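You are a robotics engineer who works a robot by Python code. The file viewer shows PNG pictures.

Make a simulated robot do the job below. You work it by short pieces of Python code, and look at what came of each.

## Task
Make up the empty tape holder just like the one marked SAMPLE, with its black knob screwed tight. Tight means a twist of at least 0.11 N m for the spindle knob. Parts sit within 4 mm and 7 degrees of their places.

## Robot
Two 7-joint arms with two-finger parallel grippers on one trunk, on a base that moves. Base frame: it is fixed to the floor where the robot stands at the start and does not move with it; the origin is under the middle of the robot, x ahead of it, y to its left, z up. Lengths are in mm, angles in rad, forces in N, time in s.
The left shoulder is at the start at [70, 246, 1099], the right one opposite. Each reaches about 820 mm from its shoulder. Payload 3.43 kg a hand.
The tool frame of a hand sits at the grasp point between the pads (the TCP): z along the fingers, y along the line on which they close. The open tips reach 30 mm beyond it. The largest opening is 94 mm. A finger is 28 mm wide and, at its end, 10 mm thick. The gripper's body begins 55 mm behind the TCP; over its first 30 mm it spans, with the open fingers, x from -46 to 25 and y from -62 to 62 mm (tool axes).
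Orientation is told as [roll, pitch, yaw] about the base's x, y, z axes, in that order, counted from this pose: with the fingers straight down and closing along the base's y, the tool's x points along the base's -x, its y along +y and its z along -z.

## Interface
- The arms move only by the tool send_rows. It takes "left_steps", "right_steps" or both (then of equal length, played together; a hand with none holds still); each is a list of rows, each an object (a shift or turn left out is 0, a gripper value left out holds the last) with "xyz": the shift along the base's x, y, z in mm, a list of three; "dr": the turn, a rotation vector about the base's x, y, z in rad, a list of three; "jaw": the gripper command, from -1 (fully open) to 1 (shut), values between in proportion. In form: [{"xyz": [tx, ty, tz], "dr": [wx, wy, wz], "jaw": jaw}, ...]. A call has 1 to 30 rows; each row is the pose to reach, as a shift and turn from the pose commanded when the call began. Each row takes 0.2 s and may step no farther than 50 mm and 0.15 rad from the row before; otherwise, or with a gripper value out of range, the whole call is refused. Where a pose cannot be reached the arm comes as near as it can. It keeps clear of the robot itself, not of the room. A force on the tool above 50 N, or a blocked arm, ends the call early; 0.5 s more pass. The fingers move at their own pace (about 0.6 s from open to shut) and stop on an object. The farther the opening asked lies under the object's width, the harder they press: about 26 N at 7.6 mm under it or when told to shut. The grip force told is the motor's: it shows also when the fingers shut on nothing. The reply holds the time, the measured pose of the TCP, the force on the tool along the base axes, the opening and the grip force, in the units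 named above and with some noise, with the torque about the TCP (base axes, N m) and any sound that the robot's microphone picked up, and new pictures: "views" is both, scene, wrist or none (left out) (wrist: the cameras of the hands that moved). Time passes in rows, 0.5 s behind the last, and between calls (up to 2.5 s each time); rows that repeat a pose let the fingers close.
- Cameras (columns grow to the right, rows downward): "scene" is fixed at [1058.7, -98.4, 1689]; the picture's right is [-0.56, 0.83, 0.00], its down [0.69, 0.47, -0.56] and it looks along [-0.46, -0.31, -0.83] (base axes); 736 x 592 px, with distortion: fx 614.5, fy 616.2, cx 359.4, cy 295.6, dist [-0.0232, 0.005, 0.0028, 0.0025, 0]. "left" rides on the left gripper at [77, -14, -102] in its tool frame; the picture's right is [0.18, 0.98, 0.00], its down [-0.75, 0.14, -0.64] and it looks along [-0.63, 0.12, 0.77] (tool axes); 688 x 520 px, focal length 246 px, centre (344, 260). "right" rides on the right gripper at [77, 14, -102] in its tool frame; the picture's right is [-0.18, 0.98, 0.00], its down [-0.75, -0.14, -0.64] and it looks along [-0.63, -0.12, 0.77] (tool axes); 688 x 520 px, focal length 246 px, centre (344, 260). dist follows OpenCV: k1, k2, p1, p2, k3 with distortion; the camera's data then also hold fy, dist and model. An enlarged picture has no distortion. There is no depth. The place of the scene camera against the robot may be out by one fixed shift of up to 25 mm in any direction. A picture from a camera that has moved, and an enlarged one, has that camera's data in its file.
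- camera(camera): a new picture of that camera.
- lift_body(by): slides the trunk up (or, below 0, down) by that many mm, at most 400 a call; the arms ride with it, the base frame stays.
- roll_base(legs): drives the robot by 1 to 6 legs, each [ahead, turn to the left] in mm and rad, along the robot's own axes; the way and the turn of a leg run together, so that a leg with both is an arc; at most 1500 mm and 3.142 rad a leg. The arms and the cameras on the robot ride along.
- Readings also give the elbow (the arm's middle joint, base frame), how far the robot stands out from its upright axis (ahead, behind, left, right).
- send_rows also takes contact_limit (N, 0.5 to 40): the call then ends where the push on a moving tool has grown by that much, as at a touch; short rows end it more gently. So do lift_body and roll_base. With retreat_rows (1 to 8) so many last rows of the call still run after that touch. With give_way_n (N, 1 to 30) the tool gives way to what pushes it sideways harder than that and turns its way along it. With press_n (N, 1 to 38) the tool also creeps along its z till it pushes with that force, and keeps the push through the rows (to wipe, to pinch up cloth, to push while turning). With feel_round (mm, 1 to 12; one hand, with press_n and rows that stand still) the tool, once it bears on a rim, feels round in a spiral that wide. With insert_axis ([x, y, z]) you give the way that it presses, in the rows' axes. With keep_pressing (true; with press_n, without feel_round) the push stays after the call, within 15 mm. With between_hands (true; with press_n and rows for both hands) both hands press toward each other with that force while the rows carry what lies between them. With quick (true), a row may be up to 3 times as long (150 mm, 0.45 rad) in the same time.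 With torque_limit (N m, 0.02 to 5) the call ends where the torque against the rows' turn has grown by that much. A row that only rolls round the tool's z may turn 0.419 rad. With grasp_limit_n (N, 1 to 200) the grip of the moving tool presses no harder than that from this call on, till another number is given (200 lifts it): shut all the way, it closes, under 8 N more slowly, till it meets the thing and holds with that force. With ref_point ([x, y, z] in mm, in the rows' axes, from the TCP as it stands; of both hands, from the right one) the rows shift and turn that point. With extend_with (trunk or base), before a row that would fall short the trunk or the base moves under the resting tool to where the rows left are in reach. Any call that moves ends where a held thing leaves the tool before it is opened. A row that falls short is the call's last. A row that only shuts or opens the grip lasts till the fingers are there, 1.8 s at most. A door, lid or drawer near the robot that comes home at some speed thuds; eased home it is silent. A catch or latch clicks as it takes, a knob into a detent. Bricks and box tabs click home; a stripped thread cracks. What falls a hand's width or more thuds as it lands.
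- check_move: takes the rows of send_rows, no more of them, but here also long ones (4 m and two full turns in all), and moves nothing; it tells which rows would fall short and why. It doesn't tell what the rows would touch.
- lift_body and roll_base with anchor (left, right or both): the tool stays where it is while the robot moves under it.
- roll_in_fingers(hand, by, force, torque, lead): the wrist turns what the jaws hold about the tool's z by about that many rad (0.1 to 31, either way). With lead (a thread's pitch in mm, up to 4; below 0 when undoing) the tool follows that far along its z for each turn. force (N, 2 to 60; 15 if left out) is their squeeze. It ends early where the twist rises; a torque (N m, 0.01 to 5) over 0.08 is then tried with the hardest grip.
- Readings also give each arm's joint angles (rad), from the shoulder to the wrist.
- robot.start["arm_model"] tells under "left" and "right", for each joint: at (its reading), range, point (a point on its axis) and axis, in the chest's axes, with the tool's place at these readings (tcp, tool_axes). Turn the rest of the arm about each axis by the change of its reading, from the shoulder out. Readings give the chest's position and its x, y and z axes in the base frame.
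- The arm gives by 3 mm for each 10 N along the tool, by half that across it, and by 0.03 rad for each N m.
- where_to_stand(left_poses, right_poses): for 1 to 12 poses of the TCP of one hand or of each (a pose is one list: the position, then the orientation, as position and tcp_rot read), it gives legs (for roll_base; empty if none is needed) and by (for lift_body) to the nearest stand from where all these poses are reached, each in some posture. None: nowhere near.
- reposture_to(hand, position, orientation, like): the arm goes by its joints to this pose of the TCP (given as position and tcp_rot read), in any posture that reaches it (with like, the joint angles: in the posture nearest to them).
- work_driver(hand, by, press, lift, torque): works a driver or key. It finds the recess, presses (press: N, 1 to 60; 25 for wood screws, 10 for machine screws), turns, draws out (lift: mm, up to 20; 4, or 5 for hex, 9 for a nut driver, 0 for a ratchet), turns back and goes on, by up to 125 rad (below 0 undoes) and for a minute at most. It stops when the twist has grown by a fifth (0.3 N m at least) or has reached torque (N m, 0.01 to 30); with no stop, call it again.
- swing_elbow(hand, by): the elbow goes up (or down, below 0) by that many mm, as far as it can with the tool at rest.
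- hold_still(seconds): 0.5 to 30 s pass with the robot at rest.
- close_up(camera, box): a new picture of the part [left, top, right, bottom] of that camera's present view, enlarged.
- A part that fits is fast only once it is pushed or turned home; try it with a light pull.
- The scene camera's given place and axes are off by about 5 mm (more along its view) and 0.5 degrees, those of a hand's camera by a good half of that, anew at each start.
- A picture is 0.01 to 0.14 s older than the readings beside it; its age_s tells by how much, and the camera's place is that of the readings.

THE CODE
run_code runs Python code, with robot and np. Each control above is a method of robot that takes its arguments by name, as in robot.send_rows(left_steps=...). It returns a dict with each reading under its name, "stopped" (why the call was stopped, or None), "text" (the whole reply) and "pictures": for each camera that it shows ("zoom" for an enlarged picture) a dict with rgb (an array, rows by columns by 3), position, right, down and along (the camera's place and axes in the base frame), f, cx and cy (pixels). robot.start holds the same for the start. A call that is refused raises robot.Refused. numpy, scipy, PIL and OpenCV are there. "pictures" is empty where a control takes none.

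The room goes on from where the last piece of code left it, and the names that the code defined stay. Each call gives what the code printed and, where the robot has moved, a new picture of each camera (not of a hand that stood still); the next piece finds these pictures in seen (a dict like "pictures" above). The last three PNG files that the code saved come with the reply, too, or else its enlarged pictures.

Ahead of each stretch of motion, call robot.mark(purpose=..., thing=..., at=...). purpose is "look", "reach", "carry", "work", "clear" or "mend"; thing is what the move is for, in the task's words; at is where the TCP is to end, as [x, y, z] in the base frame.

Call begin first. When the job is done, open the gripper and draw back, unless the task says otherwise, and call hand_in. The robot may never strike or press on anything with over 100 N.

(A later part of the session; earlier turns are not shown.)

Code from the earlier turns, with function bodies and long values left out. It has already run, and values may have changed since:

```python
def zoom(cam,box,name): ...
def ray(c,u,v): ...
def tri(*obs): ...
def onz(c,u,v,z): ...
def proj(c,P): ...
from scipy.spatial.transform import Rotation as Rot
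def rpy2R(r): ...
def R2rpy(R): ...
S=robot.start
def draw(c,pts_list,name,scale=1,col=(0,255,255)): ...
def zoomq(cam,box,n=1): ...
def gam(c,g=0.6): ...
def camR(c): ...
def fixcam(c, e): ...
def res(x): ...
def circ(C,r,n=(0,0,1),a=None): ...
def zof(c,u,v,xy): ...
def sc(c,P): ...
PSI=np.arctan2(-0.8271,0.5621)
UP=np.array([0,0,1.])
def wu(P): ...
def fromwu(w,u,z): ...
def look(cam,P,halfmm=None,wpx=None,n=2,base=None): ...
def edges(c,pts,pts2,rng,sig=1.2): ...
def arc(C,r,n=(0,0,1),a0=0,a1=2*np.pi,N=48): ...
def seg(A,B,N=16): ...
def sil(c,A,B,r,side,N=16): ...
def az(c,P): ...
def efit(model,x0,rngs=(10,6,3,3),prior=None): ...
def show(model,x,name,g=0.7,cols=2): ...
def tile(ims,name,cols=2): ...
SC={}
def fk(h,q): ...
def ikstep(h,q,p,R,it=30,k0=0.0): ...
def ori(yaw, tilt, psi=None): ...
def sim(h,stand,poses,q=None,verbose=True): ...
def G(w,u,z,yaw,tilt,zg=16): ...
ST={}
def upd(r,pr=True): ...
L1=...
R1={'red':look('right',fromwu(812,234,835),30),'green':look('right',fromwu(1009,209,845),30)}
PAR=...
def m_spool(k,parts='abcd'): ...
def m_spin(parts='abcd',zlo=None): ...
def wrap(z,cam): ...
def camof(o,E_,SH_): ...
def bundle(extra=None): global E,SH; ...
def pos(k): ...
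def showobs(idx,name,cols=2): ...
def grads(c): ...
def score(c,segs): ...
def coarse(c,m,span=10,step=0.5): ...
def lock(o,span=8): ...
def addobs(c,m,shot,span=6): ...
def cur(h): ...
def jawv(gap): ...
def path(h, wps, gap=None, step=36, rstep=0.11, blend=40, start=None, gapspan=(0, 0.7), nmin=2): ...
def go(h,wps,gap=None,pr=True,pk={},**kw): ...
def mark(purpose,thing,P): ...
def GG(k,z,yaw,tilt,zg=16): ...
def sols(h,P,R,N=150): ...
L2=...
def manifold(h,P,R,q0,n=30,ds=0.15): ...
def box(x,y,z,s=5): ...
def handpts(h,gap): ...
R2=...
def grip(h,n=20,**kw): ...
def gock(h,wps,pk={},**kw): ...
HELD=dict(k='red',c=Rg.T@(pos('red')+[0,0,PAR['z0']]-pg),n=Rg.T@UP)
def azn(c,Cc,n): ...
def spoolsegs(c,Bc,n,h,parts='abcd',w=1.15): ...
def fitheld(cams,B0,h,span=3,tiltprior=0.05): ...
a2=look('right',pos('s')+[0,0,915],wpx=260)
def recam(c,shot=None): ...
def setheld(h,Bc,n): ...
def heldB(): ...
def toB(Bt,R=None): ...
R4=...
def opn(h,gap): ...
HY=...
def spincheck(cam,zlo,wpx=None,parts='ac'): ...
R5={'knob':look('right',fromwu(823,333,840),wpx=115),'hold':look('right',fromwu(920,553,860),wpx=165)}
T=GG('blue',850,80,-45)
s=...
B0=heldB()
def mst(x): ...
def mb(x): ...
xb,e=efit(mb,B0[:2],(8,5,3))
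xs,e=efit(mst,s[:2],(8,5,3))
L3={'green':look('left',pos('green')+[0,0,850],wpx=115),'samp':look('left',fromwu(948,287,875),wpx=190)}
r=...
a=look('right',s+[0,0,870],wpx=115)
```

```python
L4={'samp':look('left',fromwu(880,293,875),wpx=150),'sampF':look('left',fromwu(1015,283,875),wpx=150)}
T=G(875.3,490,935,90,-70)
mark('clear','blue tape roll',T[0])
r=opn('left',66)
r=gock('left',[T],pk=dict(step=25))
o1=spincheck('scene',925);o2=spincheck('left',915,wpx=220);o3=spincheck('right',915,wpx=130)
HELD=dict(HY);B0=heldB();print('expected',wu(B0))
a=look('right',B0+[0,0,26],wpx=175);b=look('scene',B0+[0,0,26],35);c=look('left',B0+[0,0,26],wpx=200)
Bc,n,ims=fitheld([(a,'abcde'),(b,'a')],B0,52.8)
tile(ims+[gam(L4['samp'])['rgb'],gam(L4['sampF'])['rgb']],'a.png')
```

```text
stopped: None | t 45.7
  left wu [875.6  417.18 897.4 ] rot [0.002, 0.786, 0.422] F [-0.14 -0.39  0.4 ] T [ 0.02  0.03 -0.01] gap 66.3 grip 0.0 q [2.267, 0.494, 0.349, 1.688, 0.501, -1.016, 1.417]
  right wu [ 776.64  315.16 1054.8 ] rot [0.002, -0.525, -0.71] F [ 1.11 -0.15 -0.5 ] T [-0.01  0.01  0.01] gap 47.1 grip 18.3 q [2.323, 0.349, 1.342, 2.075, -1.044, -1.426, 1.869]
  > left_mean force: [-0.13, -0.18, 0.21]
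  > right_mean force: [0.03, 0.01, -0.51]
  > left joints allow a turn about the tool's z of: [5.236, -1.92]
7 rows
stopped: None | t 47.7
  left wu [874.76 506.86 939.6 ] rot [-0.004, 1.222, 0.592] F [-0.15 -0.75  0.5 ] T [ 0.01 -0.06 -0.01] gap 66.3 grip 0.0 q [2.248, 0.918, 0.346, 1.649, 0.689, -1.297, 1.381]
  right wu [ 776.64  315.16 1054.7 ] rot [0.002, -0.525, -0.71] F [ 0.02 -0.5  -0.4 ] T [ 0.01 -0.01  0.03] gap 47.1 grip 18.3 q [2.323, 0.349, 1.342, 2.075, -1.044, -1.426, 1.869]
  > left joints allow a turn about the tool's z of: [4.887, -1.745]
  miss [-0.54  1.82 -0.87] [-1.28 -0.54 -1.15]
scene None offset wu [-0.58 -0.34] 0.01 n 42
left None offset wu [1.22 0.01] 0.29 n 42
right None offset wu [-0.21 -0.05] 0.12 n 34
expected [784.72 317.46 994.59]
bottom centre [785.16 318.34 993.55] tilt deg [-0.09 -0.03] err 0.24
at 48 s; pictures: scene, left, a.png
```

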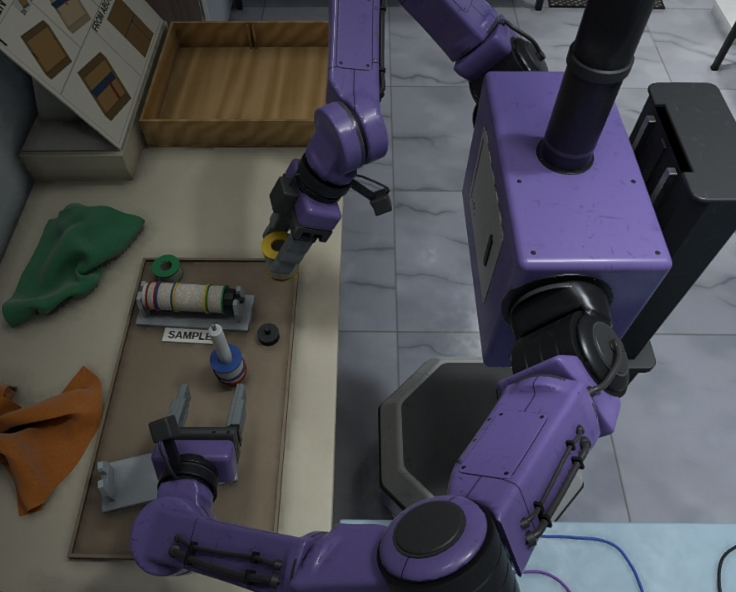

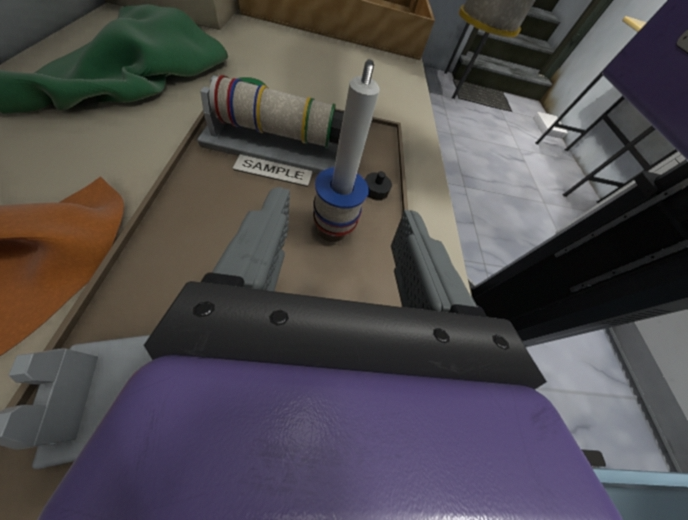

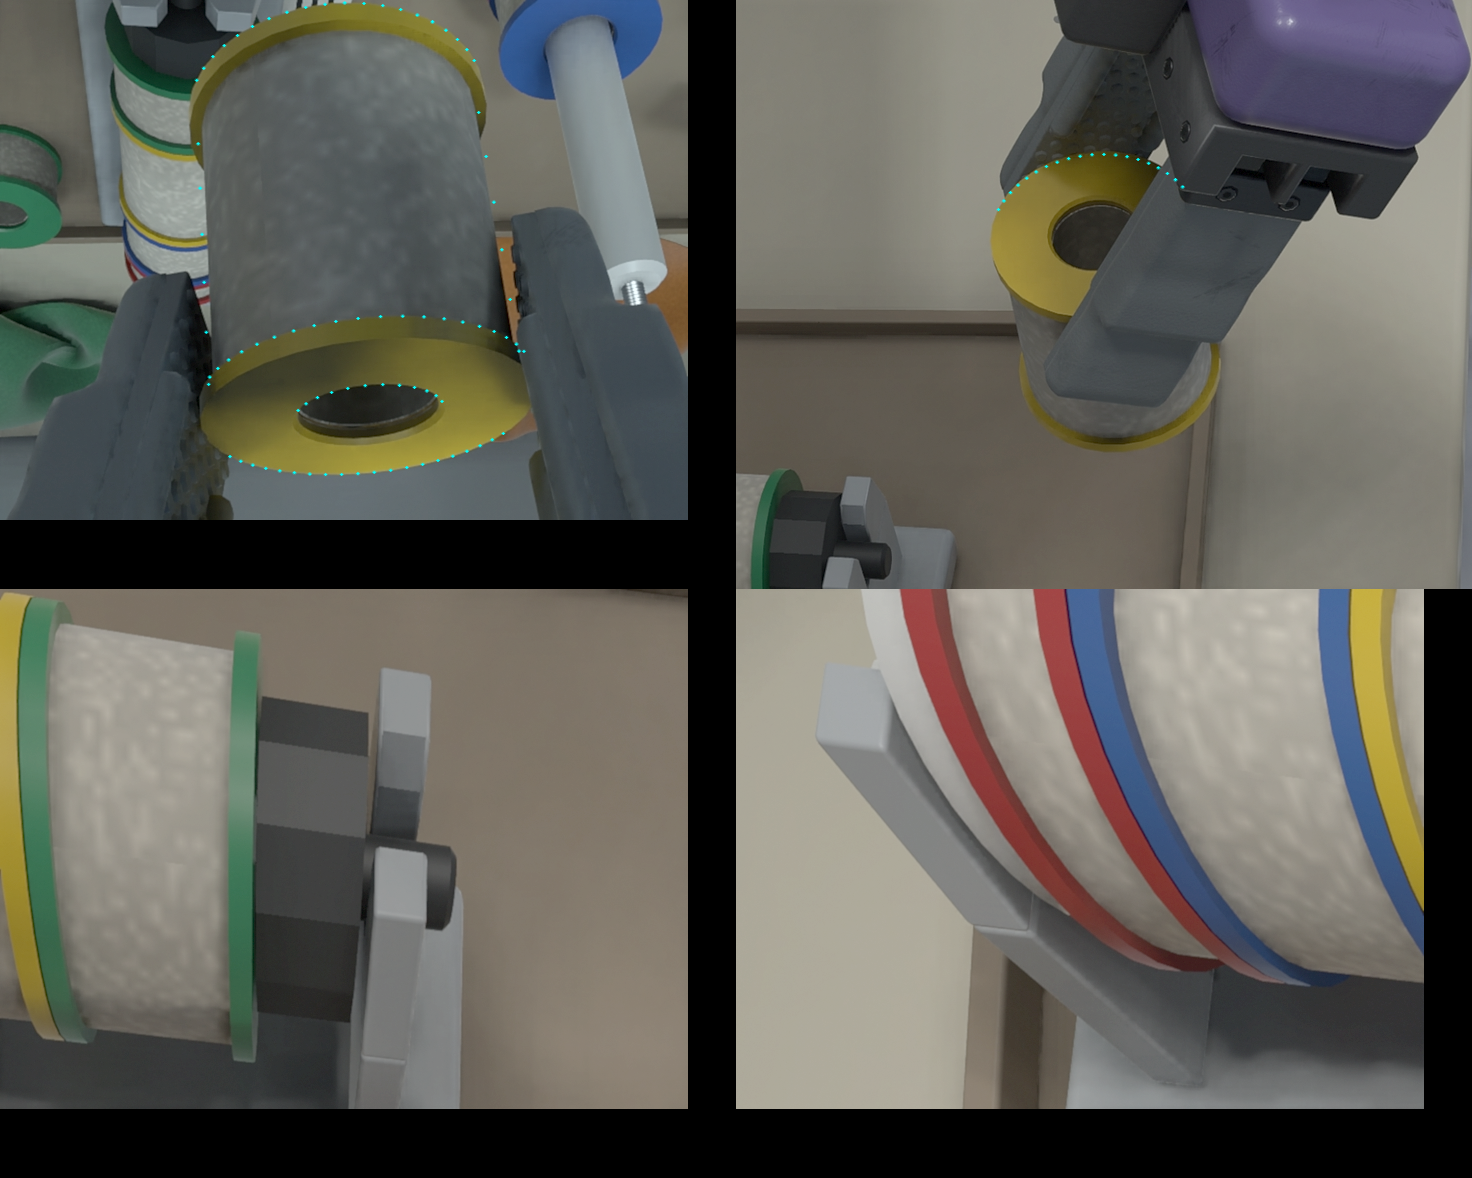

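```python
setheld('right',Bc,n);s=fromwu(875.2,407.1,0)
def slide(h,zseat,zmid):
    r=gock(h,[toB(s+[0,0,976.5]),toB(s+[0,0,zmid])],pk=dict(step=6,blend=2),contact_limit=4)
    print('B',wu(heldB()-s))
    if r['stopped']: return r
    rows=path(h,[toB(s+[0,0,zseat+3])],step=10)
    for k in range(5): rows.append({'xyz':list(np.array(rows[-1]['xyz'])-[0,0,1.2]),'dr':[0,0,0]})
    r=upd(robot.send_rows(**{h+'_steps':rows},contact_limit=4));print('B',wu(heldB()-s));return r
mark('carry','yellow tape roll',toB(s+[0,0,890.5])[0])
r=gock('right',[toB(fromwu(820,350,1002)),toB(s+[0,0,1002]),toB(s+[0,0,981])],pk=dict(step=25,blend=[20,12]))
print('B',wu(heldB()-s))
if not r['stopped'] and np.linalg.norm((heldB()-s)[:2])<3: r=slide('right',890.5,950)
```

```text
8 rows
stopped: None | t 49.8
  left wu [876.62 506.92 939.7 ] rot [-0.004, 1.222, 0.592] F [ 0.08 -0.06  0.3 ] T [-0.01  0.02  0.01] gap 66.3 grip 0.1 q [2.248, 0.918, 0.347, 1.648, 0.689, -1.299, 1.382]
  right wu [ 866.49  403.78 1041.3 ] rot [0.004, -0.525, -0.71] F [-0.25  0.17  0.1 ] T [ 0.02 -0.01 -0.03] gap 46.8 grip 18.4 q [2.155, 0.023, 1.312, 1.55, -1.079, -1.401, 1.676]
  > right joints allow a turn about the tool's z of: [1.745, -4.887]
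  miss [-0.19 -0.14 -0.85] [ 1.31 -1.13  1.  ]
B [ -0.22  -0.03 980.15]
8 rows
stopped: None | t 51.9
  left wu [876.54 506.98 939.6 ] rot [-0.004, 1.222, 0.592] F [-0.72  0.37 -0.2 ] T [-0.    0.01  0.01] gap 66.3 grip 0.1 q [2.248, 0.918, 0.347, 1.648, 0.689, -1.299, 1.382]
  right wu [ 866.33  403.89 1011.7 ] rot [0.002, -0.525, -0.71] F [ 0.83 -0.56  0.6 ] T [ 0.02  0.02 -0.03] gap 46.8 grip 17.7 q [2.117, 0.014, 1.278, 1.578, -1.15, -1.353, 1.705]
  > right joints allow a turn about the tool's z of: [1.571, -4.887]
  miss [-0.38  0.09  0.55] [-1.31  1.13 -1.  ]
B [ -0.35  -0.03 950.55]
stopped: stopped in row 13 (right hand): the force on the tool changed by as much as was asked; the commanded pose now lies on the row's line, as far along as the tool got | t 56.0
  left wu [876.48 506.9  939.6 ] rot [-0.004, 1.222, 0.592] F [-0.06 -0.08  0.  ] T [0.   0.   0.01] gap 66.3 grip 0.0 q [2.246, 0.918, 0.347, 1.648, 0.689, -1.299, 1.381]
  right wu [867.11 404.33 951.2 ] rot [0.0, -0.527, -0.709] F [-0.49  0.7  -0.4 ] T [ 0.   -0.01  0.01] gap 46.8 grip 18.5 q [2.032, -0.014, 1.199, 1.604, -1.297, -1.26, 1.766]
  > right joints allow a turn about the tool's z of: [1.396, -4.712]
  > stopped in row 13 (right hand): the force on the tool changed by as much as was asked; the commanded pose now lies on the row's line, as far along as the tool got
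B [  0.57   0.34 890.07]
at 56 s; pictures: scene, right
```

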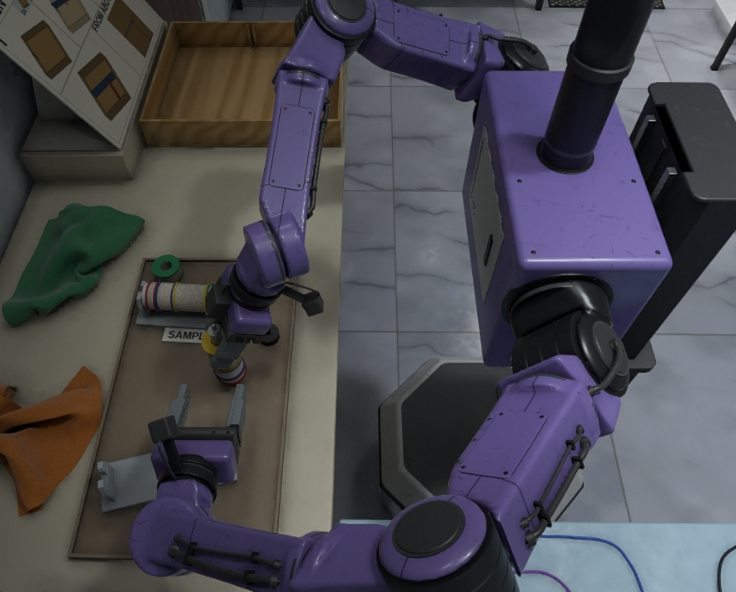

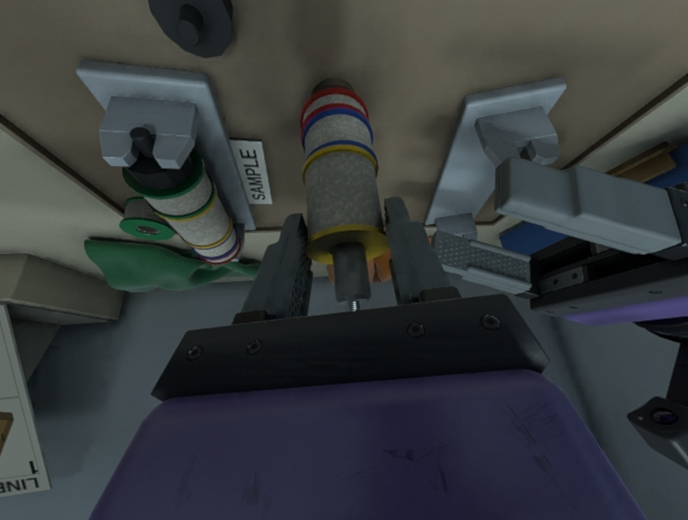

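```python
R6={'knob':look('right',fromwu(823,333,840),wpx=130)}
mark('clear','yellow tape roll',G(872,406,1020,17,26)[0])
r=opn('right',64)
T=GG('green',853.5,65,0)
mark('reach','green tape roll',T[0])
r=gock('right',[G(870,406,1045,18,24),GG('green',985,65,0),T],pk=dict(blend=[35,60]))
if not r['stopped']:
    r=grip('right',20)
    setheld('right',pos('green')+[0,0,PAR['z0']],UP);print(HELD);HELD['c'][1]=0
    if 42<r['right_finger_gap']<49:
        mark('carry','green tape roll',toB(s+[0,0,943])[0])
        r=gock('right',[toB(fromwu(1005,210,985)),toB(s+[0,0,1012]),toB(s+[0,0,988])],pk=dict(blend=[70,20]))
        print('B',wu(heldB()-s))
        B0=heldB();a=look('right',B0+[0,0,14],wpx=150);b=look('left',B0+[0,0,5],wpx=150)
        Bc,n,ims=fitheld([(a,'abcd')],B0,28.1)
        print('offset',wu(Bc-s));o=spincheck('right',950,wpx=130,parts='a')
        tile(ims+[draw(gam(b),[q for q,_ in spoolsegs(b,Bc,n,28.1,'cd')]+[q for q,_ in m_spin('ac',950)(b,PAR)],None)],'a.png')
```

```text
stopped: None | t 56.5
  left wu [876.54 506.98 939.7 ] rot [-0.004, 1.222, 0.592] F [ 0.56  0.47 -0.2 ] T [-0.03 -0.01  0.04] gap 66.3 grip 0.0 q [2.246, 0.918, 0.347, 1.648, 0.689, -1.299, 1.381]
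  right wu [867.19 404.63 950.9 ] rot [0.0, -0.527, -0.709] F [-0.89 -0.6   0.4 ] T [0.03 0.01 0.  ] gap 64.1 grip 0.0 q [2.03, -0.016, 1.199, 1.604, -1.297, -1.26, 1.766]
  > left_mean force: [-0.21, 0.15, -0.06]
  > right_mean force: [-0.28, -0.08, 0.12]
  > right joints allow a turn about the tool's z of: [1.396, -4.712]
17 rows
stopped: None | t 60.4
  left wu [876.62 506.92 939.7 ] rot [-0.004, 1.222, 0.592] F [0.11 0.17 0.1 ] T [-0.01 -0.02 -0.02] gap 66.3 grip 0.0 q [2.246, 0.918, 0.347, 1.648, 0.689, -1.299, 1.382]
  right wu [1010.72  210.01  869.9 ] rot [0.001, 0.004, 0.158] F [ 0.13 -0.69  0.4 ] T [-0.01  0.02 -0.01] gap 64.1 grip 0.1 q [1.59, 0.15, 1.377, 0.853, -0.899, -1.737, 0.098]
  > right joints allow a turn about the tool's z of: [3.316, -3.142]
  miss [0.58 0.7  0.4 ] [ 0.35  4.11 -2.58]
stopped: None | t 61.9
  left wu [876.54 506.98 939.6 ] rot [-0.004, 1.222, 0.592] F [-0.92 -0.46 -0.2 ] T [-0.03 -0.02 -0.01] gap 66.3 grip 0.1 q [2.246, 0.918, 0.347, 1.648, 0.689, -1.299, 1.382]
  right wu [1010.3   210.29  869.5 ] rot [0.001, 0.004, 0.158] F [-0.64 -0.41  0.3 ] T [-0.02  0.02 -0.04] gap 47.1 grip 18.1 q [1.59, 0.15, 1.375, 0.855, -0.899, -1.735, 0.098]
  > left_mean force: [-0.02, -0.09, -0.24]
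  > right_mean force: [-0.16, 0.04, 0.05]
  > right joints allow a turn about the tool's z of: [3.316, -3.142]
{'k': 'red', 'c': array([ 0.79, -0.31, 44.13]), 'n': array([ 0.,  0., -1.]), 'h': 'right'}
13 rows
stopped: None | t 65.0
  left wu [876.45 507.03 939.7 ] rot [-0.004, 1.224, 0.592] F [-0.83 -0.16 -0.6 ] T [-0.01 -0.01  0.01] gap 66.3 grip 0.1 q [2.244, 0.916, 0.347, 1.648, 0.689, -1.299, 1.381]
  right wu [ 873.53  408.79 1032.  ] rot [0.001, 0.004, 0.158] F [ 0.31  0.27 -1.  ] T [ 0.02 -0.03 -0.02] gap 47.1 grip 17.8 q [1.923, -0.188, 1.45, 0.953, -0.524, -1.993, 0.658]
  > right joints allow a turn about the tool's z of: [2.618, -4.189]
  miss [-2.12  0.84 -0.12] [0. 0. 0.]
B [ -2.12   0.84 987.88]
bottom centre [874.94 406.63 986.51] tilt deg [-0.32  0.11] err 0.25
offset [ -0.26  -0.47 986.51]
right None offset wu [-37.71 -66.37] nan n 0
at 65 s; pictures: scene, right, a.png
```

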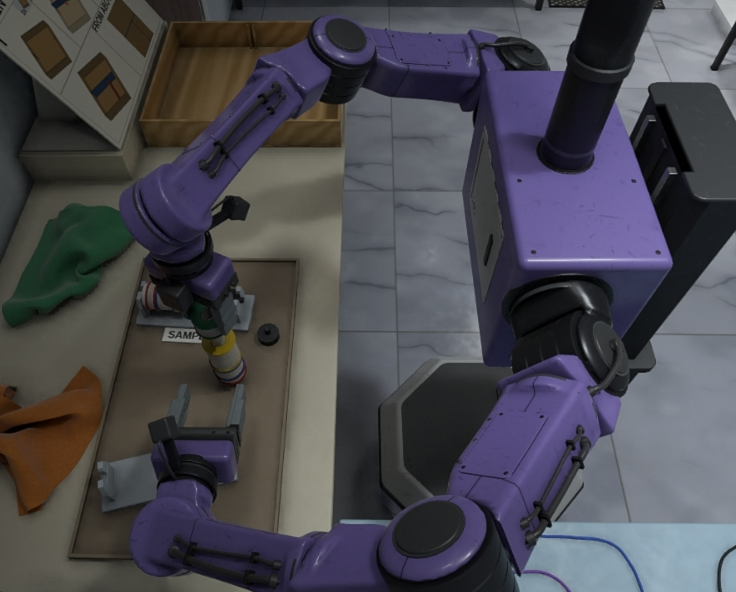

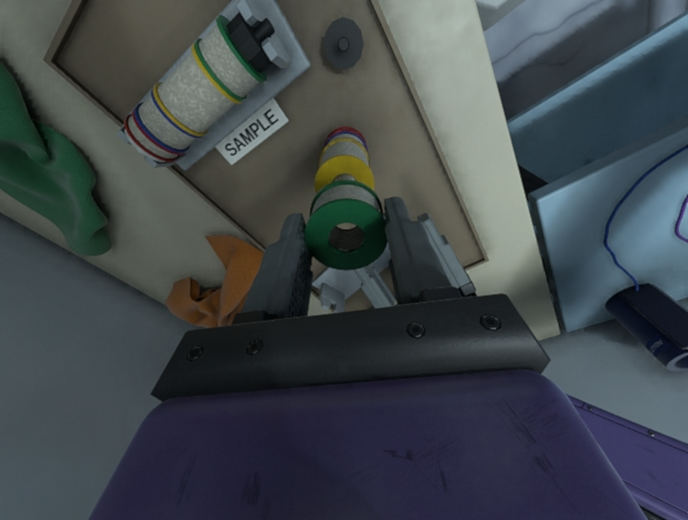

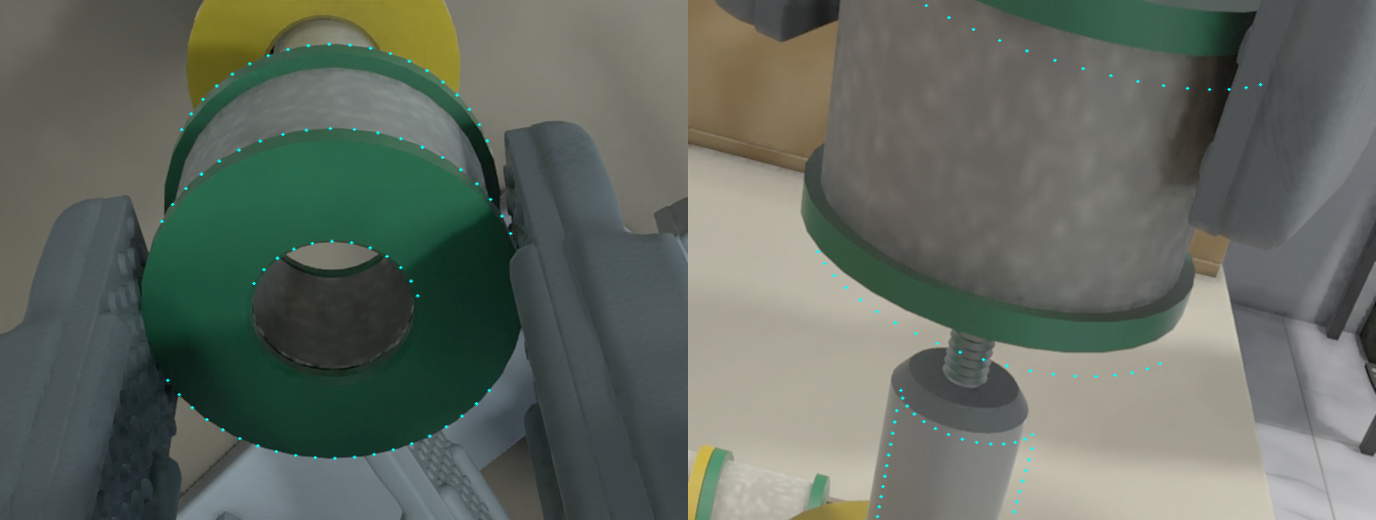

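```python
MNT={}
for h in('left','right'):
    c=S['pictures'][h];R=rpy2R(S[h+'_tcp_rot']);MNT[h]=(R.T@(c['position']-S[h+'_position']),R.T@camR(c))
def tcp_from(c,h):
    R=camR(c)@MNT[h][1].T;return np.array(c['position'])-R@MNT[h][0],R
for h in('left','right'):
    print(h,'read',wu(cur(h)[0]),ST[h+'_tcp_rot'])
    for i in range(3):
        p,R=tcp_from(robot.camera(camera=h)['pictures'][h],h);print('  cam',wu(p),(R2rpy(R)*1000))
print('a',wu(tcp_from(a['raw'],'right')[0]),'b',wu(tcp_from(b['raw'],'left')[0]))
a=look('right',B0+[0,0,14],wpx=150);b=look('left',B0+[0,0,-5],wpx=190);c=look('scene',B0,35)
Bc,n,ims=fitheld([(a,'abcd')],B0,28.1)
Bc2,n2,ims2=fitheld([(b,'cd')],B0,28.1,tiltprior=0.002)
o=spincheck('left',950,wpx=130,parts='acd')
tile(ims2+[draw(gam(c),[q for q,_ in spoolsegs(c,Bc,n,28.1,'abcd')]+[q for q,_ in m_spin('a',950)(c,PAR)],None)],'a.png')
```

```text
left read [876.45 507.03 939.7 ] [-0.004, 1.224, 0.592]
  cam [877.63 507.15 940.85] [   0.47 1223.27  598.13]
  cam [877.63 507.15 940.85] [   0.47 1223.27  598.13]
  cam [877.63 507.15 940.85] [   0.47 1223.27  598.13]
right read [ 873.53  408.79 1032.  ] [0.001, 0.004, 0.158]
  cam [ 874.08  405.91 1031.78] [ -4.06   2.28 156.46]
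  cam [ 874.08  405.91 1031.78] [ -4.06   2.28 156.46]
  cam [ 874.08  405.91 1031.78] [ -4.06   2.28 156.46]
a [ 874.08  405.91 1031.78] b [877.63 507.15 940.85]
bottom centre [874.94 406.63 986.5 ] tilt deg [-0.33  0.11] err 0.25
bottom centre [876.52 406.79 988.58] tilt deg [-0.02 -0.01] err 0.03
left None offset wu [ 1.42 -2.14] 0.24 n 48
at 65 s; pictures: a.png
```

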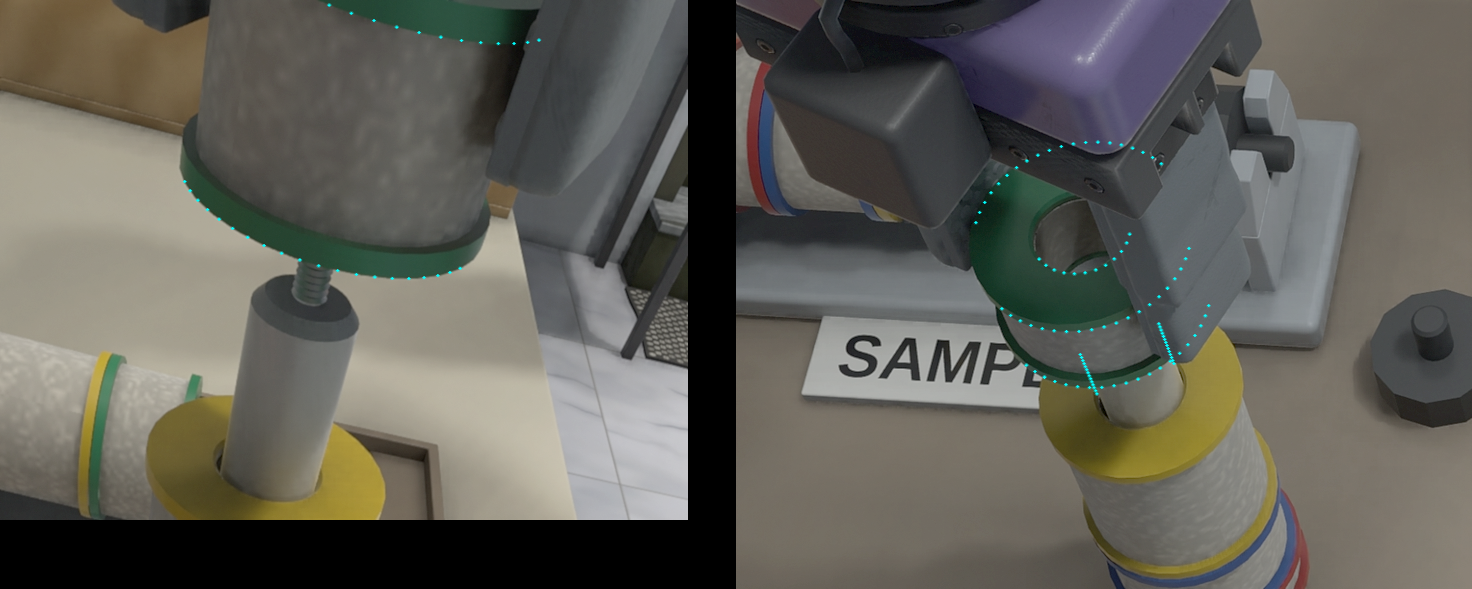

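```python
for nm,c,h,p,rpy in (('L1',L1['blue'],'left',[961.51,266.42,1082.],[0,0,-0.972]),('L2',L2['blue'],'left',[983.54,447.6,906.5],[0.001,0.785,0.423]),('L3',L3['green'],'left',[877.21,417.77,1023.2],[0.004,0.786,0.422]),('L4',L4['samp'],'left',[876.61,418.67,896.6],[0.002,0.786,0.422]),('o2',o2['c'],'left',[876.55,506.95,939.65],[-0.004,1.222,0.592]),('b',b,'left',[876.55,506.95,939.65],[-0.004,1.222,0.592]),
 ('R1',R1['red'],'right',[729.9,-138.8,1123.2],[-0.001,-0.001,-0.972]),('R2',R2['red'],'right',[801.26,236.28,888.8],[-0.002,-0.783,-0.97]),('R3',a2,'right',[865.15,402.88,1022.9],[0.001,-0.779,-0.782]),('R4',R4['knob'],'right',[864.21,405.57,882.6],[0.001,-0.779,-0.782]),('R5',R5['knob'],'right',[776.8,315.2,1054.7],[0.002,-0.525,-0.71]),('o3',o3['c'],'right',[776.64,315.16,1054.7],[0.002,-0.525,-0.71]),('R6',R6['knob'],'right',[867.11,404.33,951.2],[0,-0.527,-0.709]),('a',a,'right',[873.53,408.79,1032],[0.001,0.004,0.158])):
    R=rpy2R(rpy);c=c['raw'];print(nm,R.T@(c['position']-fromwu(*p)),Rot.from_matrix(R.T@camR(c)@MNT[h][1].T).as_rotvec()*1000)
print({k:v for k,v in seen['right'].items() if k!='rgb'},a['raw'])
```

```text
L1 [  77.6   -12.43 -101.4 ] [ 1.81  0.43 -1.21]
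L2 [  77.14  -13.35 -101.48] [ 0.13  1.01 -2.12]
L3 [  77.84  -14.27 -102.27] [ 2.22  2.07 -2.39]
L4 [  77.16  -13.76 -102.77] [ 1.13 -0.33 -1.96]
o2 [  77.02  -13.35 -101.68] [ 2.96  0.89 -2.48]
b [  77.73  -13.96 -101.76] [ 1.3   1.27 -2.09]
R1 [  77.73   15.88 -103.69] [ 0.42 -2.14  2.41]
R2 [  77.02   14.82 -102.92] [ 3.76 -3.53  1.38]
R3 [  77.19   16.01 -101.77] [ 3.38 -3.02 -0.73]
R4 [  78.21   14.61 -101.37] [ 3.49 -4.54  1.61]
R5 [  77.44   15.92 -101.91] [ 3.99 -4.03  6.64]
o3 [  76.97   16.36 -101.06] [ 2.43 -3.11  1.36]
R6 [  77.12   15.22 -100.64] [-0.53 -0.23  0.1 ]
a [  78.12   13.8  -100.77] [ 5.05 -1.72  1.54]
{'position': array([ 750.2, -491.4, 1133.1]), 'right': array([ 0.03,  1.  , -0.  ]), 'down': array([ 0.77, -0.02,  0.64]), 'along': array([ 0.64, -0.02, -0.77]), 'f': 246.5, 'cx': 344.0, 'cy': 260.0, 'age_s': 0.045} {'position': array([ 750.2, -491.4, 1133.1]), 'right': array([ 0.03,  1.  , -0.  ]), 'down': array([ 0.77, -0.02,  0.64]), 'along': array([ 0.64, -0.02, -0.77]), 'f': 1124.4, 'cx': 321.2, 'cy': 410.5, 'age_s': 0.045}
at 65 s; pictures: none, as the robot has not moved
```

```python
R7={'knob':look('right',fromwu(823,333,840),wpx=115)}
setheld('right',s+fromwu(-0.3,0.3,987.9),UP)
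mark('carry','green tape roll',toB(s+[0,0,943])[0])
rows=path('right',[toB(s+[0,0,980]),toB(s+[0,0,946])],step=6,blend=2)
for k in range(5): rows.append({'xyz':list(np.array(rows[-1]['xyz'])-[0,0,1.2]),'dr':[0,0,0]})
r=upd(robot.send_rows(right_steps=rows,contact_limit=4));print('B',wu(heldB()-s))
# knob pose from stored pictures
def knobsegs(c,x,y,ph,zt,Rk,zb=None):
    V=[np.array([x+Rk*np.cos(ph+k*np.pi/6),y+Rk*np.sin(ph+k*np.pi/6),zt]) for k in range(13)];o=[]
    for k in range(12):
        A,Bv=V[k],V[k+1];mid=(A+Bv)/2;nrm=mid-[x,y,zt];front=nrm@(c['position']-mid)>0
        o.append(seg(A+(Bv-A)*.15,A+(Bv-A)*.85,4))
    return o
K0=fromwu(824,335.5,0);ims=[]
for nm,c in (('scene',recam(SC['knob2'])),('L2',recam(L2['knob'],'L2')),('R5',recam(R5['knob'])),('R7',recam(R7['knob']))):
    g=np.arange(-3,3.1,.5)
    best=max((score(c,knobsegs(c,K0[0]+i,K0[1]+j,ph,839.4,18.6)),i,j,ph) for i in g for j in g for ph in np.radians(np.arange(0,30,5)))
    mk=lambda x:[(c,q) for q in knobsegs(c,x[0],x[1],x[2],839.4,x[3])]
    x,e=efit(mk,[K0[0]+best[1],K0[1]+best[2],best[3],18.6],(4,3,2.5));print(nm,wu([x[0],x[1],0]),'vertex angle from W',np.degrees(x[2]-PSI)%30,'R',x[3],e);ims+=show(mk,x,None,g=.5)
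tile(ims,'a.png')
```

```text
stopped: stopped in row 15 (right hand): the force on the tool changed by as much as was asked; the commanded pose now lies on the row's line, as far along as the tool got | t 68.8
  left wu [876.48 506.9  939.5 ] rot [-0.002, 1.222, 0.592] F [ 0.53 -0.12  0.2 ] T [ 0.    0.02 -0.01] gap 66.3 grip 0.0 q [2.246, 0.918, 0.347, 1.648, 0.689, -1.299, 1.382]
  right wu [875.96 407.38 987.  ] rot [0.001, 0.004, 0.158] F [-0.68 -1.35  0.7 ] T [-0.04  0.   -0.01] gap 47.1 grip 18.3 q [1.854, -0.169, 1.419, 1.011, -0.621, -1.895, 0.634]
  > right joints allow a turn about the tool's z of: [2.618, -4.189]
  > stopped in row 15 (right hand): the force on the tool changed by as much as was asked; the commanded pose now lies on the row's line, as far along as the tool got
B [  2.13  -1.11 942.9 ]
scene [824.48 334.41   0.  ] vertex angle from W 26.328460214406995 R 18.049573728000123 0.012741350642573496
L2 [824.64 334.46   0.  ] vertex angle from W 25.466535048275908 R 18.305912060367547 0.4344610200706849
R5 [824.71 333.7    0.  ] vertex angle from W 26.219811551796035 R 18.009255658279773 0.06421166182109389
R7 [826.14 333.36   0.  ] vertex angle from W 26.487851604234223 R 18.690906487470436 0.7193581766843646
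at 69 s; pictures: scene, right, a.png
```

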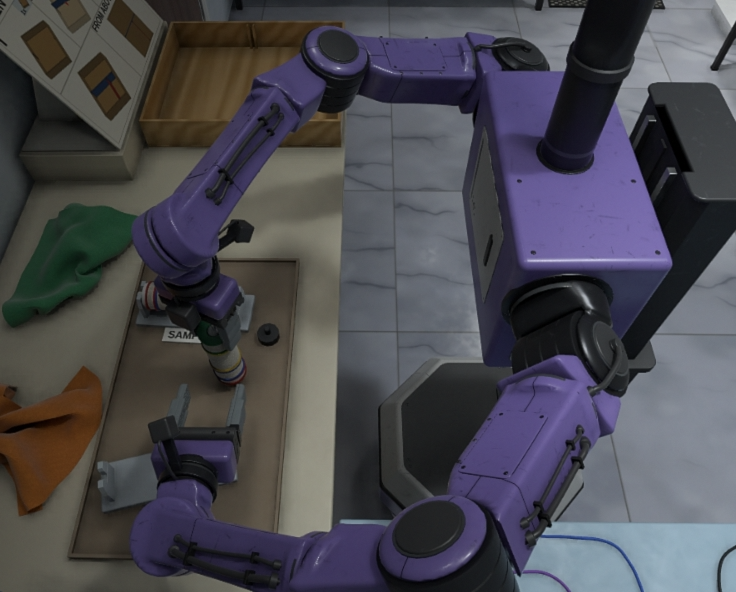

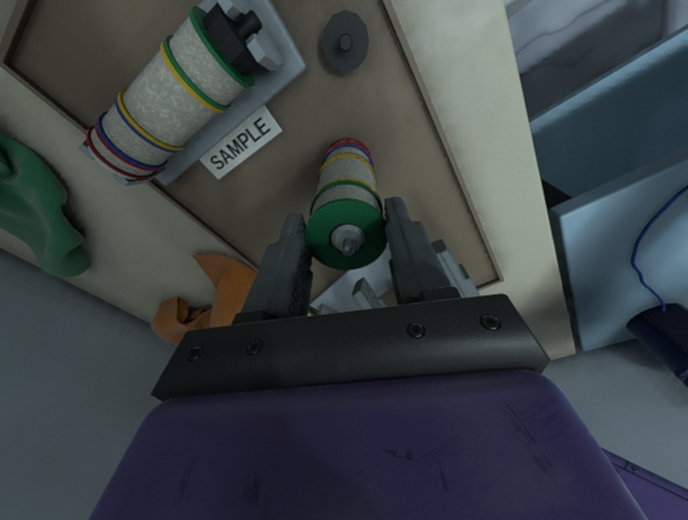

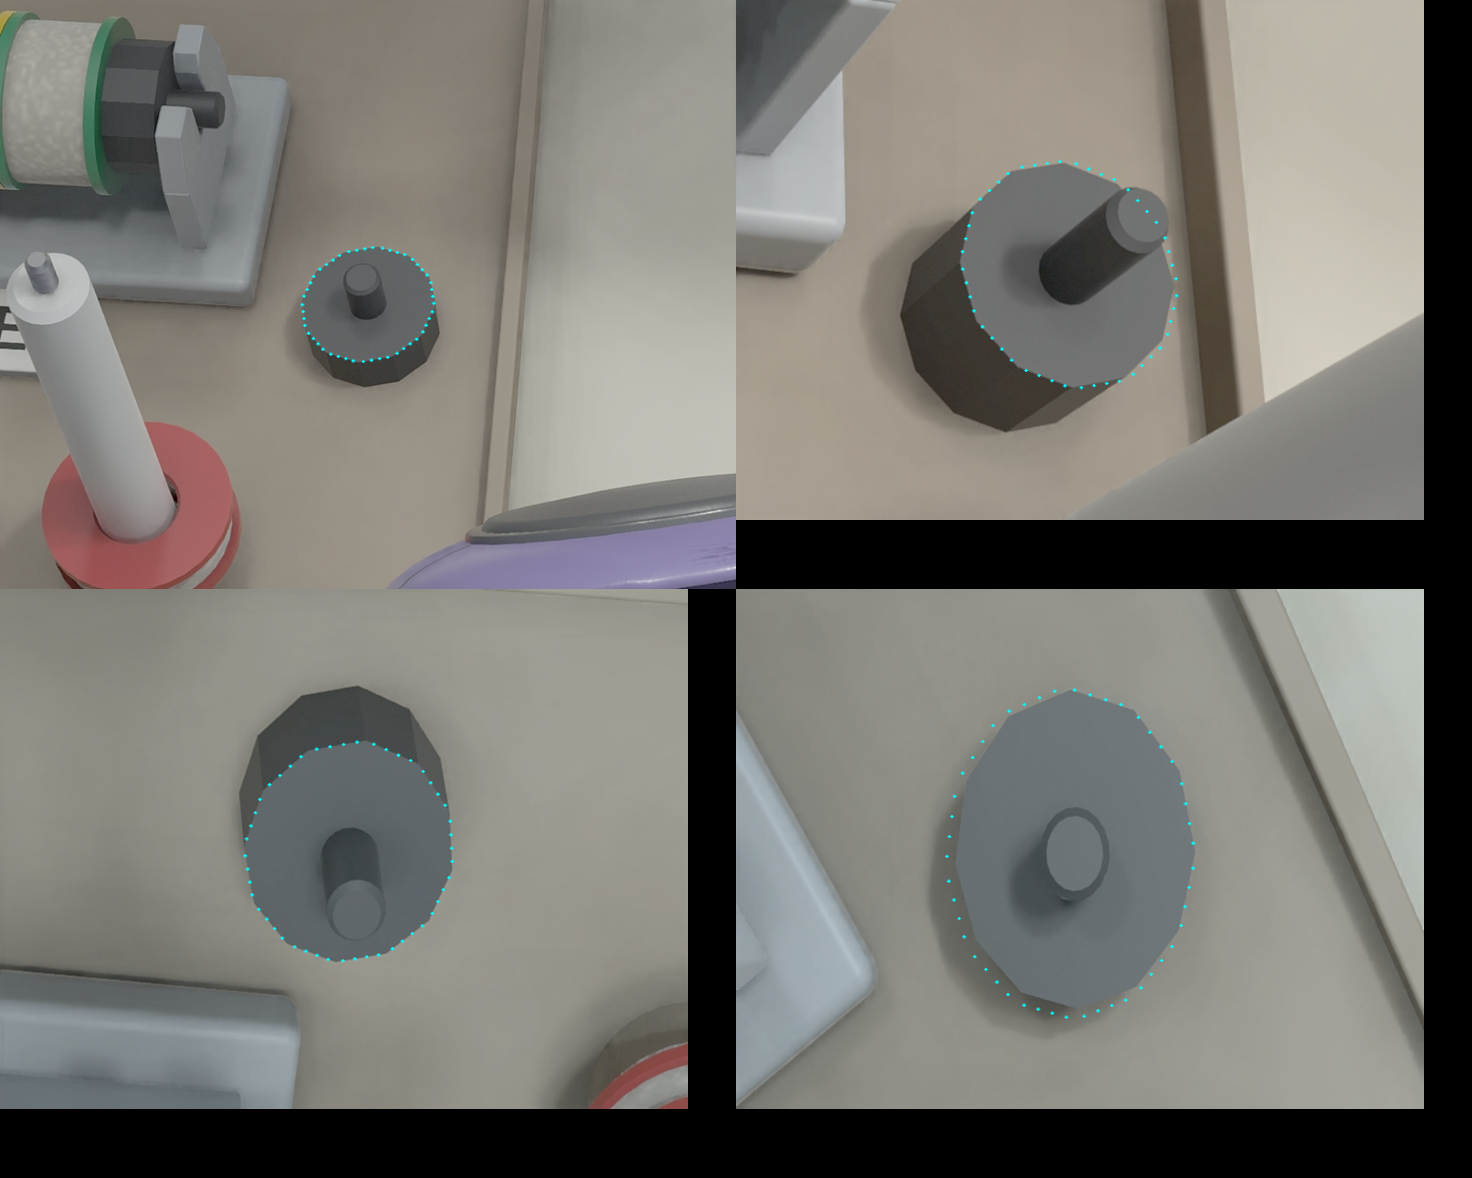

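```python
c=recam(SC['knob2']);print('sample base edge',wu(onz(c,290,84,837)),wu(onz(c,254,290,837)),'rim inner',wu(onz(c,503,300,834)))
PAR['knobx'],PAR['knoby']=fromwu(824.6,334.3,0)[:2]
mark('clear','green tape roll',GG('s',1015,60,0)[0])
r=opn('right',60)
T=GG('knob',875,11,0)
mark('reach','black knob',GG('knob',842,11,0)[0])
r=gock('right',[GG('s',1025,58,0),GG('knob',1015,11,0),T],gap=48,pk=dict(blend=[25,40],step=30,rstep=0.14,gapspan=(0.4,1)))
a=look('right',pos('knob')+[0,0,839],wpx=150)
mk=lambda x:[(a,q) for q in knobsegs(a,x[0],x[1],x[2],839.4,18.05)]
x,e=efit(mk,[*pos('knob')[:2],PSI+np.radians(26)],(10,6,3,2.5));print(wu([x[0],x[1],0]),np.degrees(x[2]-PSI)%30,e,'tcp by camera',wu(tcp_from(a['raw'],'right')[0]));show(mk,x,'a.png',g=.6)
```

```text
sample base edge [852.7  261.73 837.  ] [856.1  328.76 837.  ] rim inner [788.7  330.25 834.  ]
stopped: None | t 69.4
  left wu [876.54 506.98 939.7 ] rot [-0.004, 1.222, 0.592] F [ 0.47 -0.2   0.3 ] T [-0.01  0.02  0.  ] gap 66.3 grip 0.0 q [2.246, 0.918, 0.347, 1.648, 0.689, -1.299, 1.382]
  right wu [876.07 407.55 986.8 ] rot [-0.001, 0.004, 0.158] F [0.54 0.97 0.2 ] T [-0.05 -0.04  0.02] gap 60.4 grip 0.0 q [1.852, -0.169, 1.417, 1.009, -0.623, -1.895, 0.634]
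  > left_mean force: [-0.11, 0.49, 0.03]
  > right_mean force: [-0.13, 0.2, 0.3]
  > right joints allow a turn about the tool's z of: [2.618, -4.189]
14 rows
stopped: None | t 72.7
  left wu [876.62 506.92 939.7 ] rot [-0.004, 1.222, 0.592] F [ 0.42  0.08 -0.3 ] T [0.   0.   0.03] gap 66.3 grip 0.0 q [2.246, 0.918, 0.347, 1.648, 0.689, -1.299, 1.381]
  right wu [824.41 334.92 891.2 ] rot [0.002, -0.002, -0.782] F [-0.95 -0.68  0.3 ] T [ 0.01  0.   -0.02] gap 48.0 grip 0.0 q [1.953, 0.091, 1.121, 1.58, -0.764, -1.398, 1.527]
  > right joints allow a turn about the tool's z of: [1.92, -5.236]
  miss [-0.19  0.62  0.2 ] [ 0.01 -2.83 -0.09]
[824.7 334.7   0. ] 26.216047904605325 0.5137435420522704 tcp by camera [824.05 334.03 892.43]
at 73 s; pictures: scene, right, a.png
```

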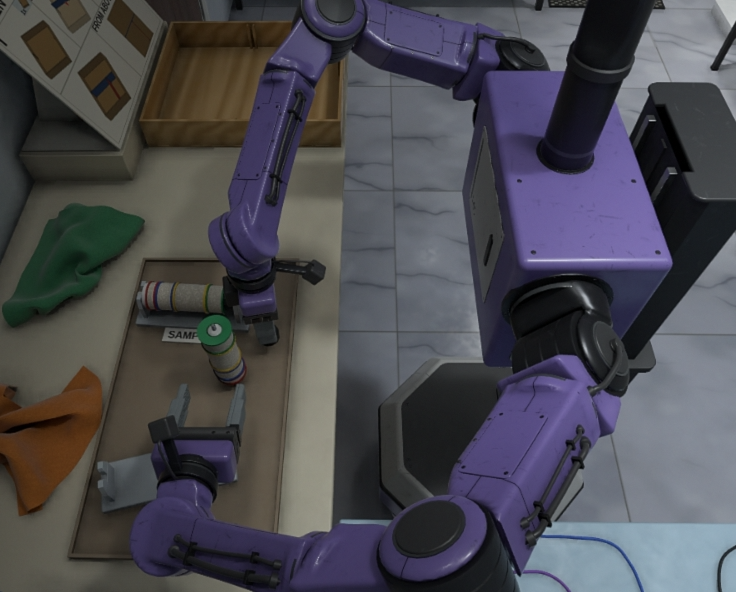

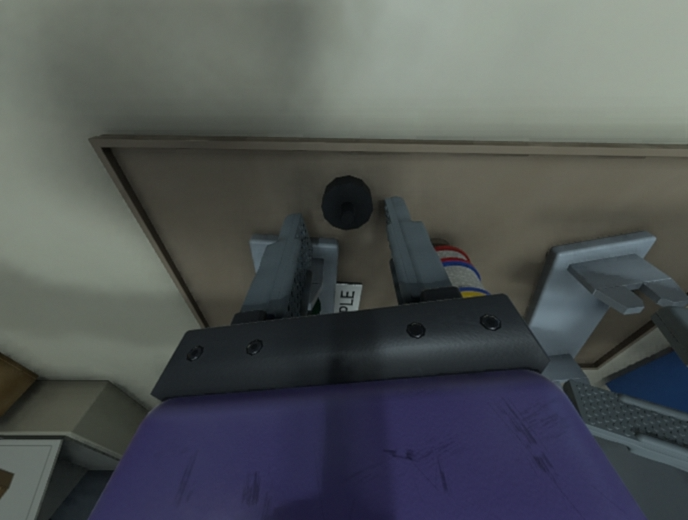

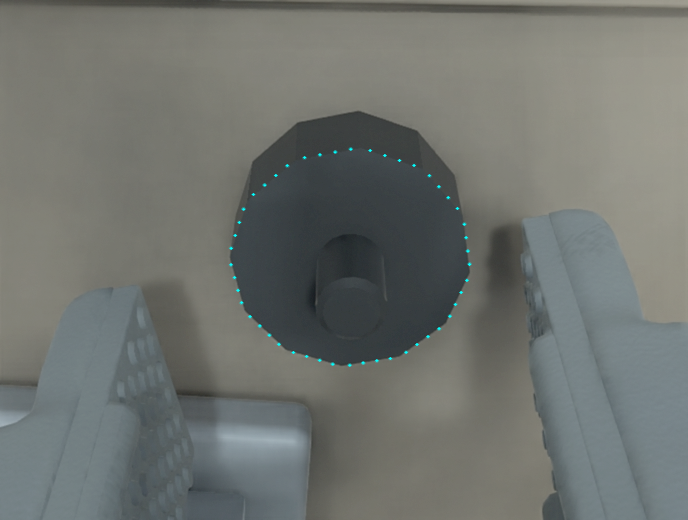

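```python
from scipy.spatial import cKDTree
T=GG('knob',842.9,11,0)
mark('reach','black knob',T[0])
r=gock('right',[T],pk=dict(step=12))
r=grip('right',20)
setheld('right',pos('knob')+[0,0,PAR['z0']],UP);print(HELD);HELD['c'][1]=0
for tl in(-70,-75):
    pl_,Rl_=GG('s',917,90,tl,12);XL=pl_+handpts('left',44)@Rl_.T;tr=cKDTree(XL)
    d=min(tr.query((s+[0,0,1006])+handpts('right',44)@ori(y,0).T)[0].min() for y in range(0,360,10))
    Xw=np.array([wu(q) for q in XL]);m=(abs(Xw[:,0]-871)<15)&(abs(Xw[:,1]-541)<28)
    print(tl,'hands',d,'lowest over upright',Xw[m,2].min())
if 31<r['right_finger_gap']<37:
    Rk=ori(131,0)
    mark('carry','black knob',toB(s+[0,0,983],Rk)[0])
    r=gock('right',[toB(pos('knob')+[0,0,960],ori(11,0)),toB(pos('knob')+[0,0,1012],ori(35,0)),toB(s+[0,0,1012],ori(115,0)),toB(s+[0,0,994],Rk)],pk=dict(blend=[15,25,20],rstep=0.14))
    print('B',wu(heldB()-s))
```

```text
5 rows
stopped: None | t 74.1
  left wu [876.56 506.84 939.5 ] rot [-0.003, 1.222, 0.596] F [ 0.34  0.86 -0.1 ] T [-0.01 -0.02  0.01] gap 66.3 grip 0.1 q [2.25, 0.918, 0.346, 1.648, 0.689, -1.299, 1.384]
  right wu [824.   332.54 859.3 ] rot [0.002, -0.002, -0.782] F [ 1.08 -0.37  0.3 ] T [ 0.    0.02 -0.01] gap 48.0 grip 0.1 q [1.899, 0.077, 1.089, 1.573, -0.833, -1.342, 1.522]
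  > right joints allow a turn about the tool's z of: [1.92, -4.887]
  miss [-0.6  -1.76  0.4 ] [ 0.01 -2.83 -0.09]
stopped: None | t 75.1
  left wu [876.56 506.84 939.7 ] rot [-0.006, 1.222, 0.591] F [-0.64 -0.05 -0.4 ] T [-0.01  0.01  0.  ] gap 66.3 grip 0.0 q [2.25, 0.918, 0.346, 1.648, 0.689, -1.299, 1.384]
  right wu [824.01 332.9  859.2 ] rot [0.002, -0.002, -0.782] F [-0.28 -0.05  0.6 ] T [ 0.   -0.01  0.01] gap 34.4 grip 17.5 q [1.897, 0.077, 1.089, 1.571, -0.833, -1.344, 1.522]
  > left_mean force: [-0.13, -0.11, -0.1]
  > right_mean force: [0.28, -0.09, -0.01]
  > right joints allow a turn about the tool's z of: [1.92, -4.887]
{'k': 'red', 'c': array([-0.78,  1.19, 33.83]), 'n': array([-0.,  0., -1.]), 'h': 'right'}
-70 hands 8.104075937108293 lowest over upright 906.950093346438
-75 hands 17.14593112093748 lowest over upright 898.96695459116
21 rows
stopped: None | t 79.8
  left wu [876.62 506.92 939.6 ] rot [-0.006, 1.222, 0.591] F [-0.17 -0.25  0.3 ] T [-0.02 -0.01 -0.03] gap 66.3 grip 0.1 q [2.246, 0.918, 0.347, 1.648, 0.689, -1.299, 1.382]
  right wu [ 876.39  406.6  1027.1 ] rot [0.002, 0.001, 1.312] F [ 0.39 -0.14  1.  ] T [ 0.01  0.02 -0.02] gap 34.4 grip 18.4 q [1.754, -0.182, 1.703, 0.962, -0.71, -2.187, -0.351]
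  > right joints allow a turn about the tool's z of: [3.84, -2.967]
  miss [ 0.68  0.09 -0.73] [-0.46  2.19 -0.49]
B [  0.65   0.02 993.27]
at 80 s; pictures: scene, right
```

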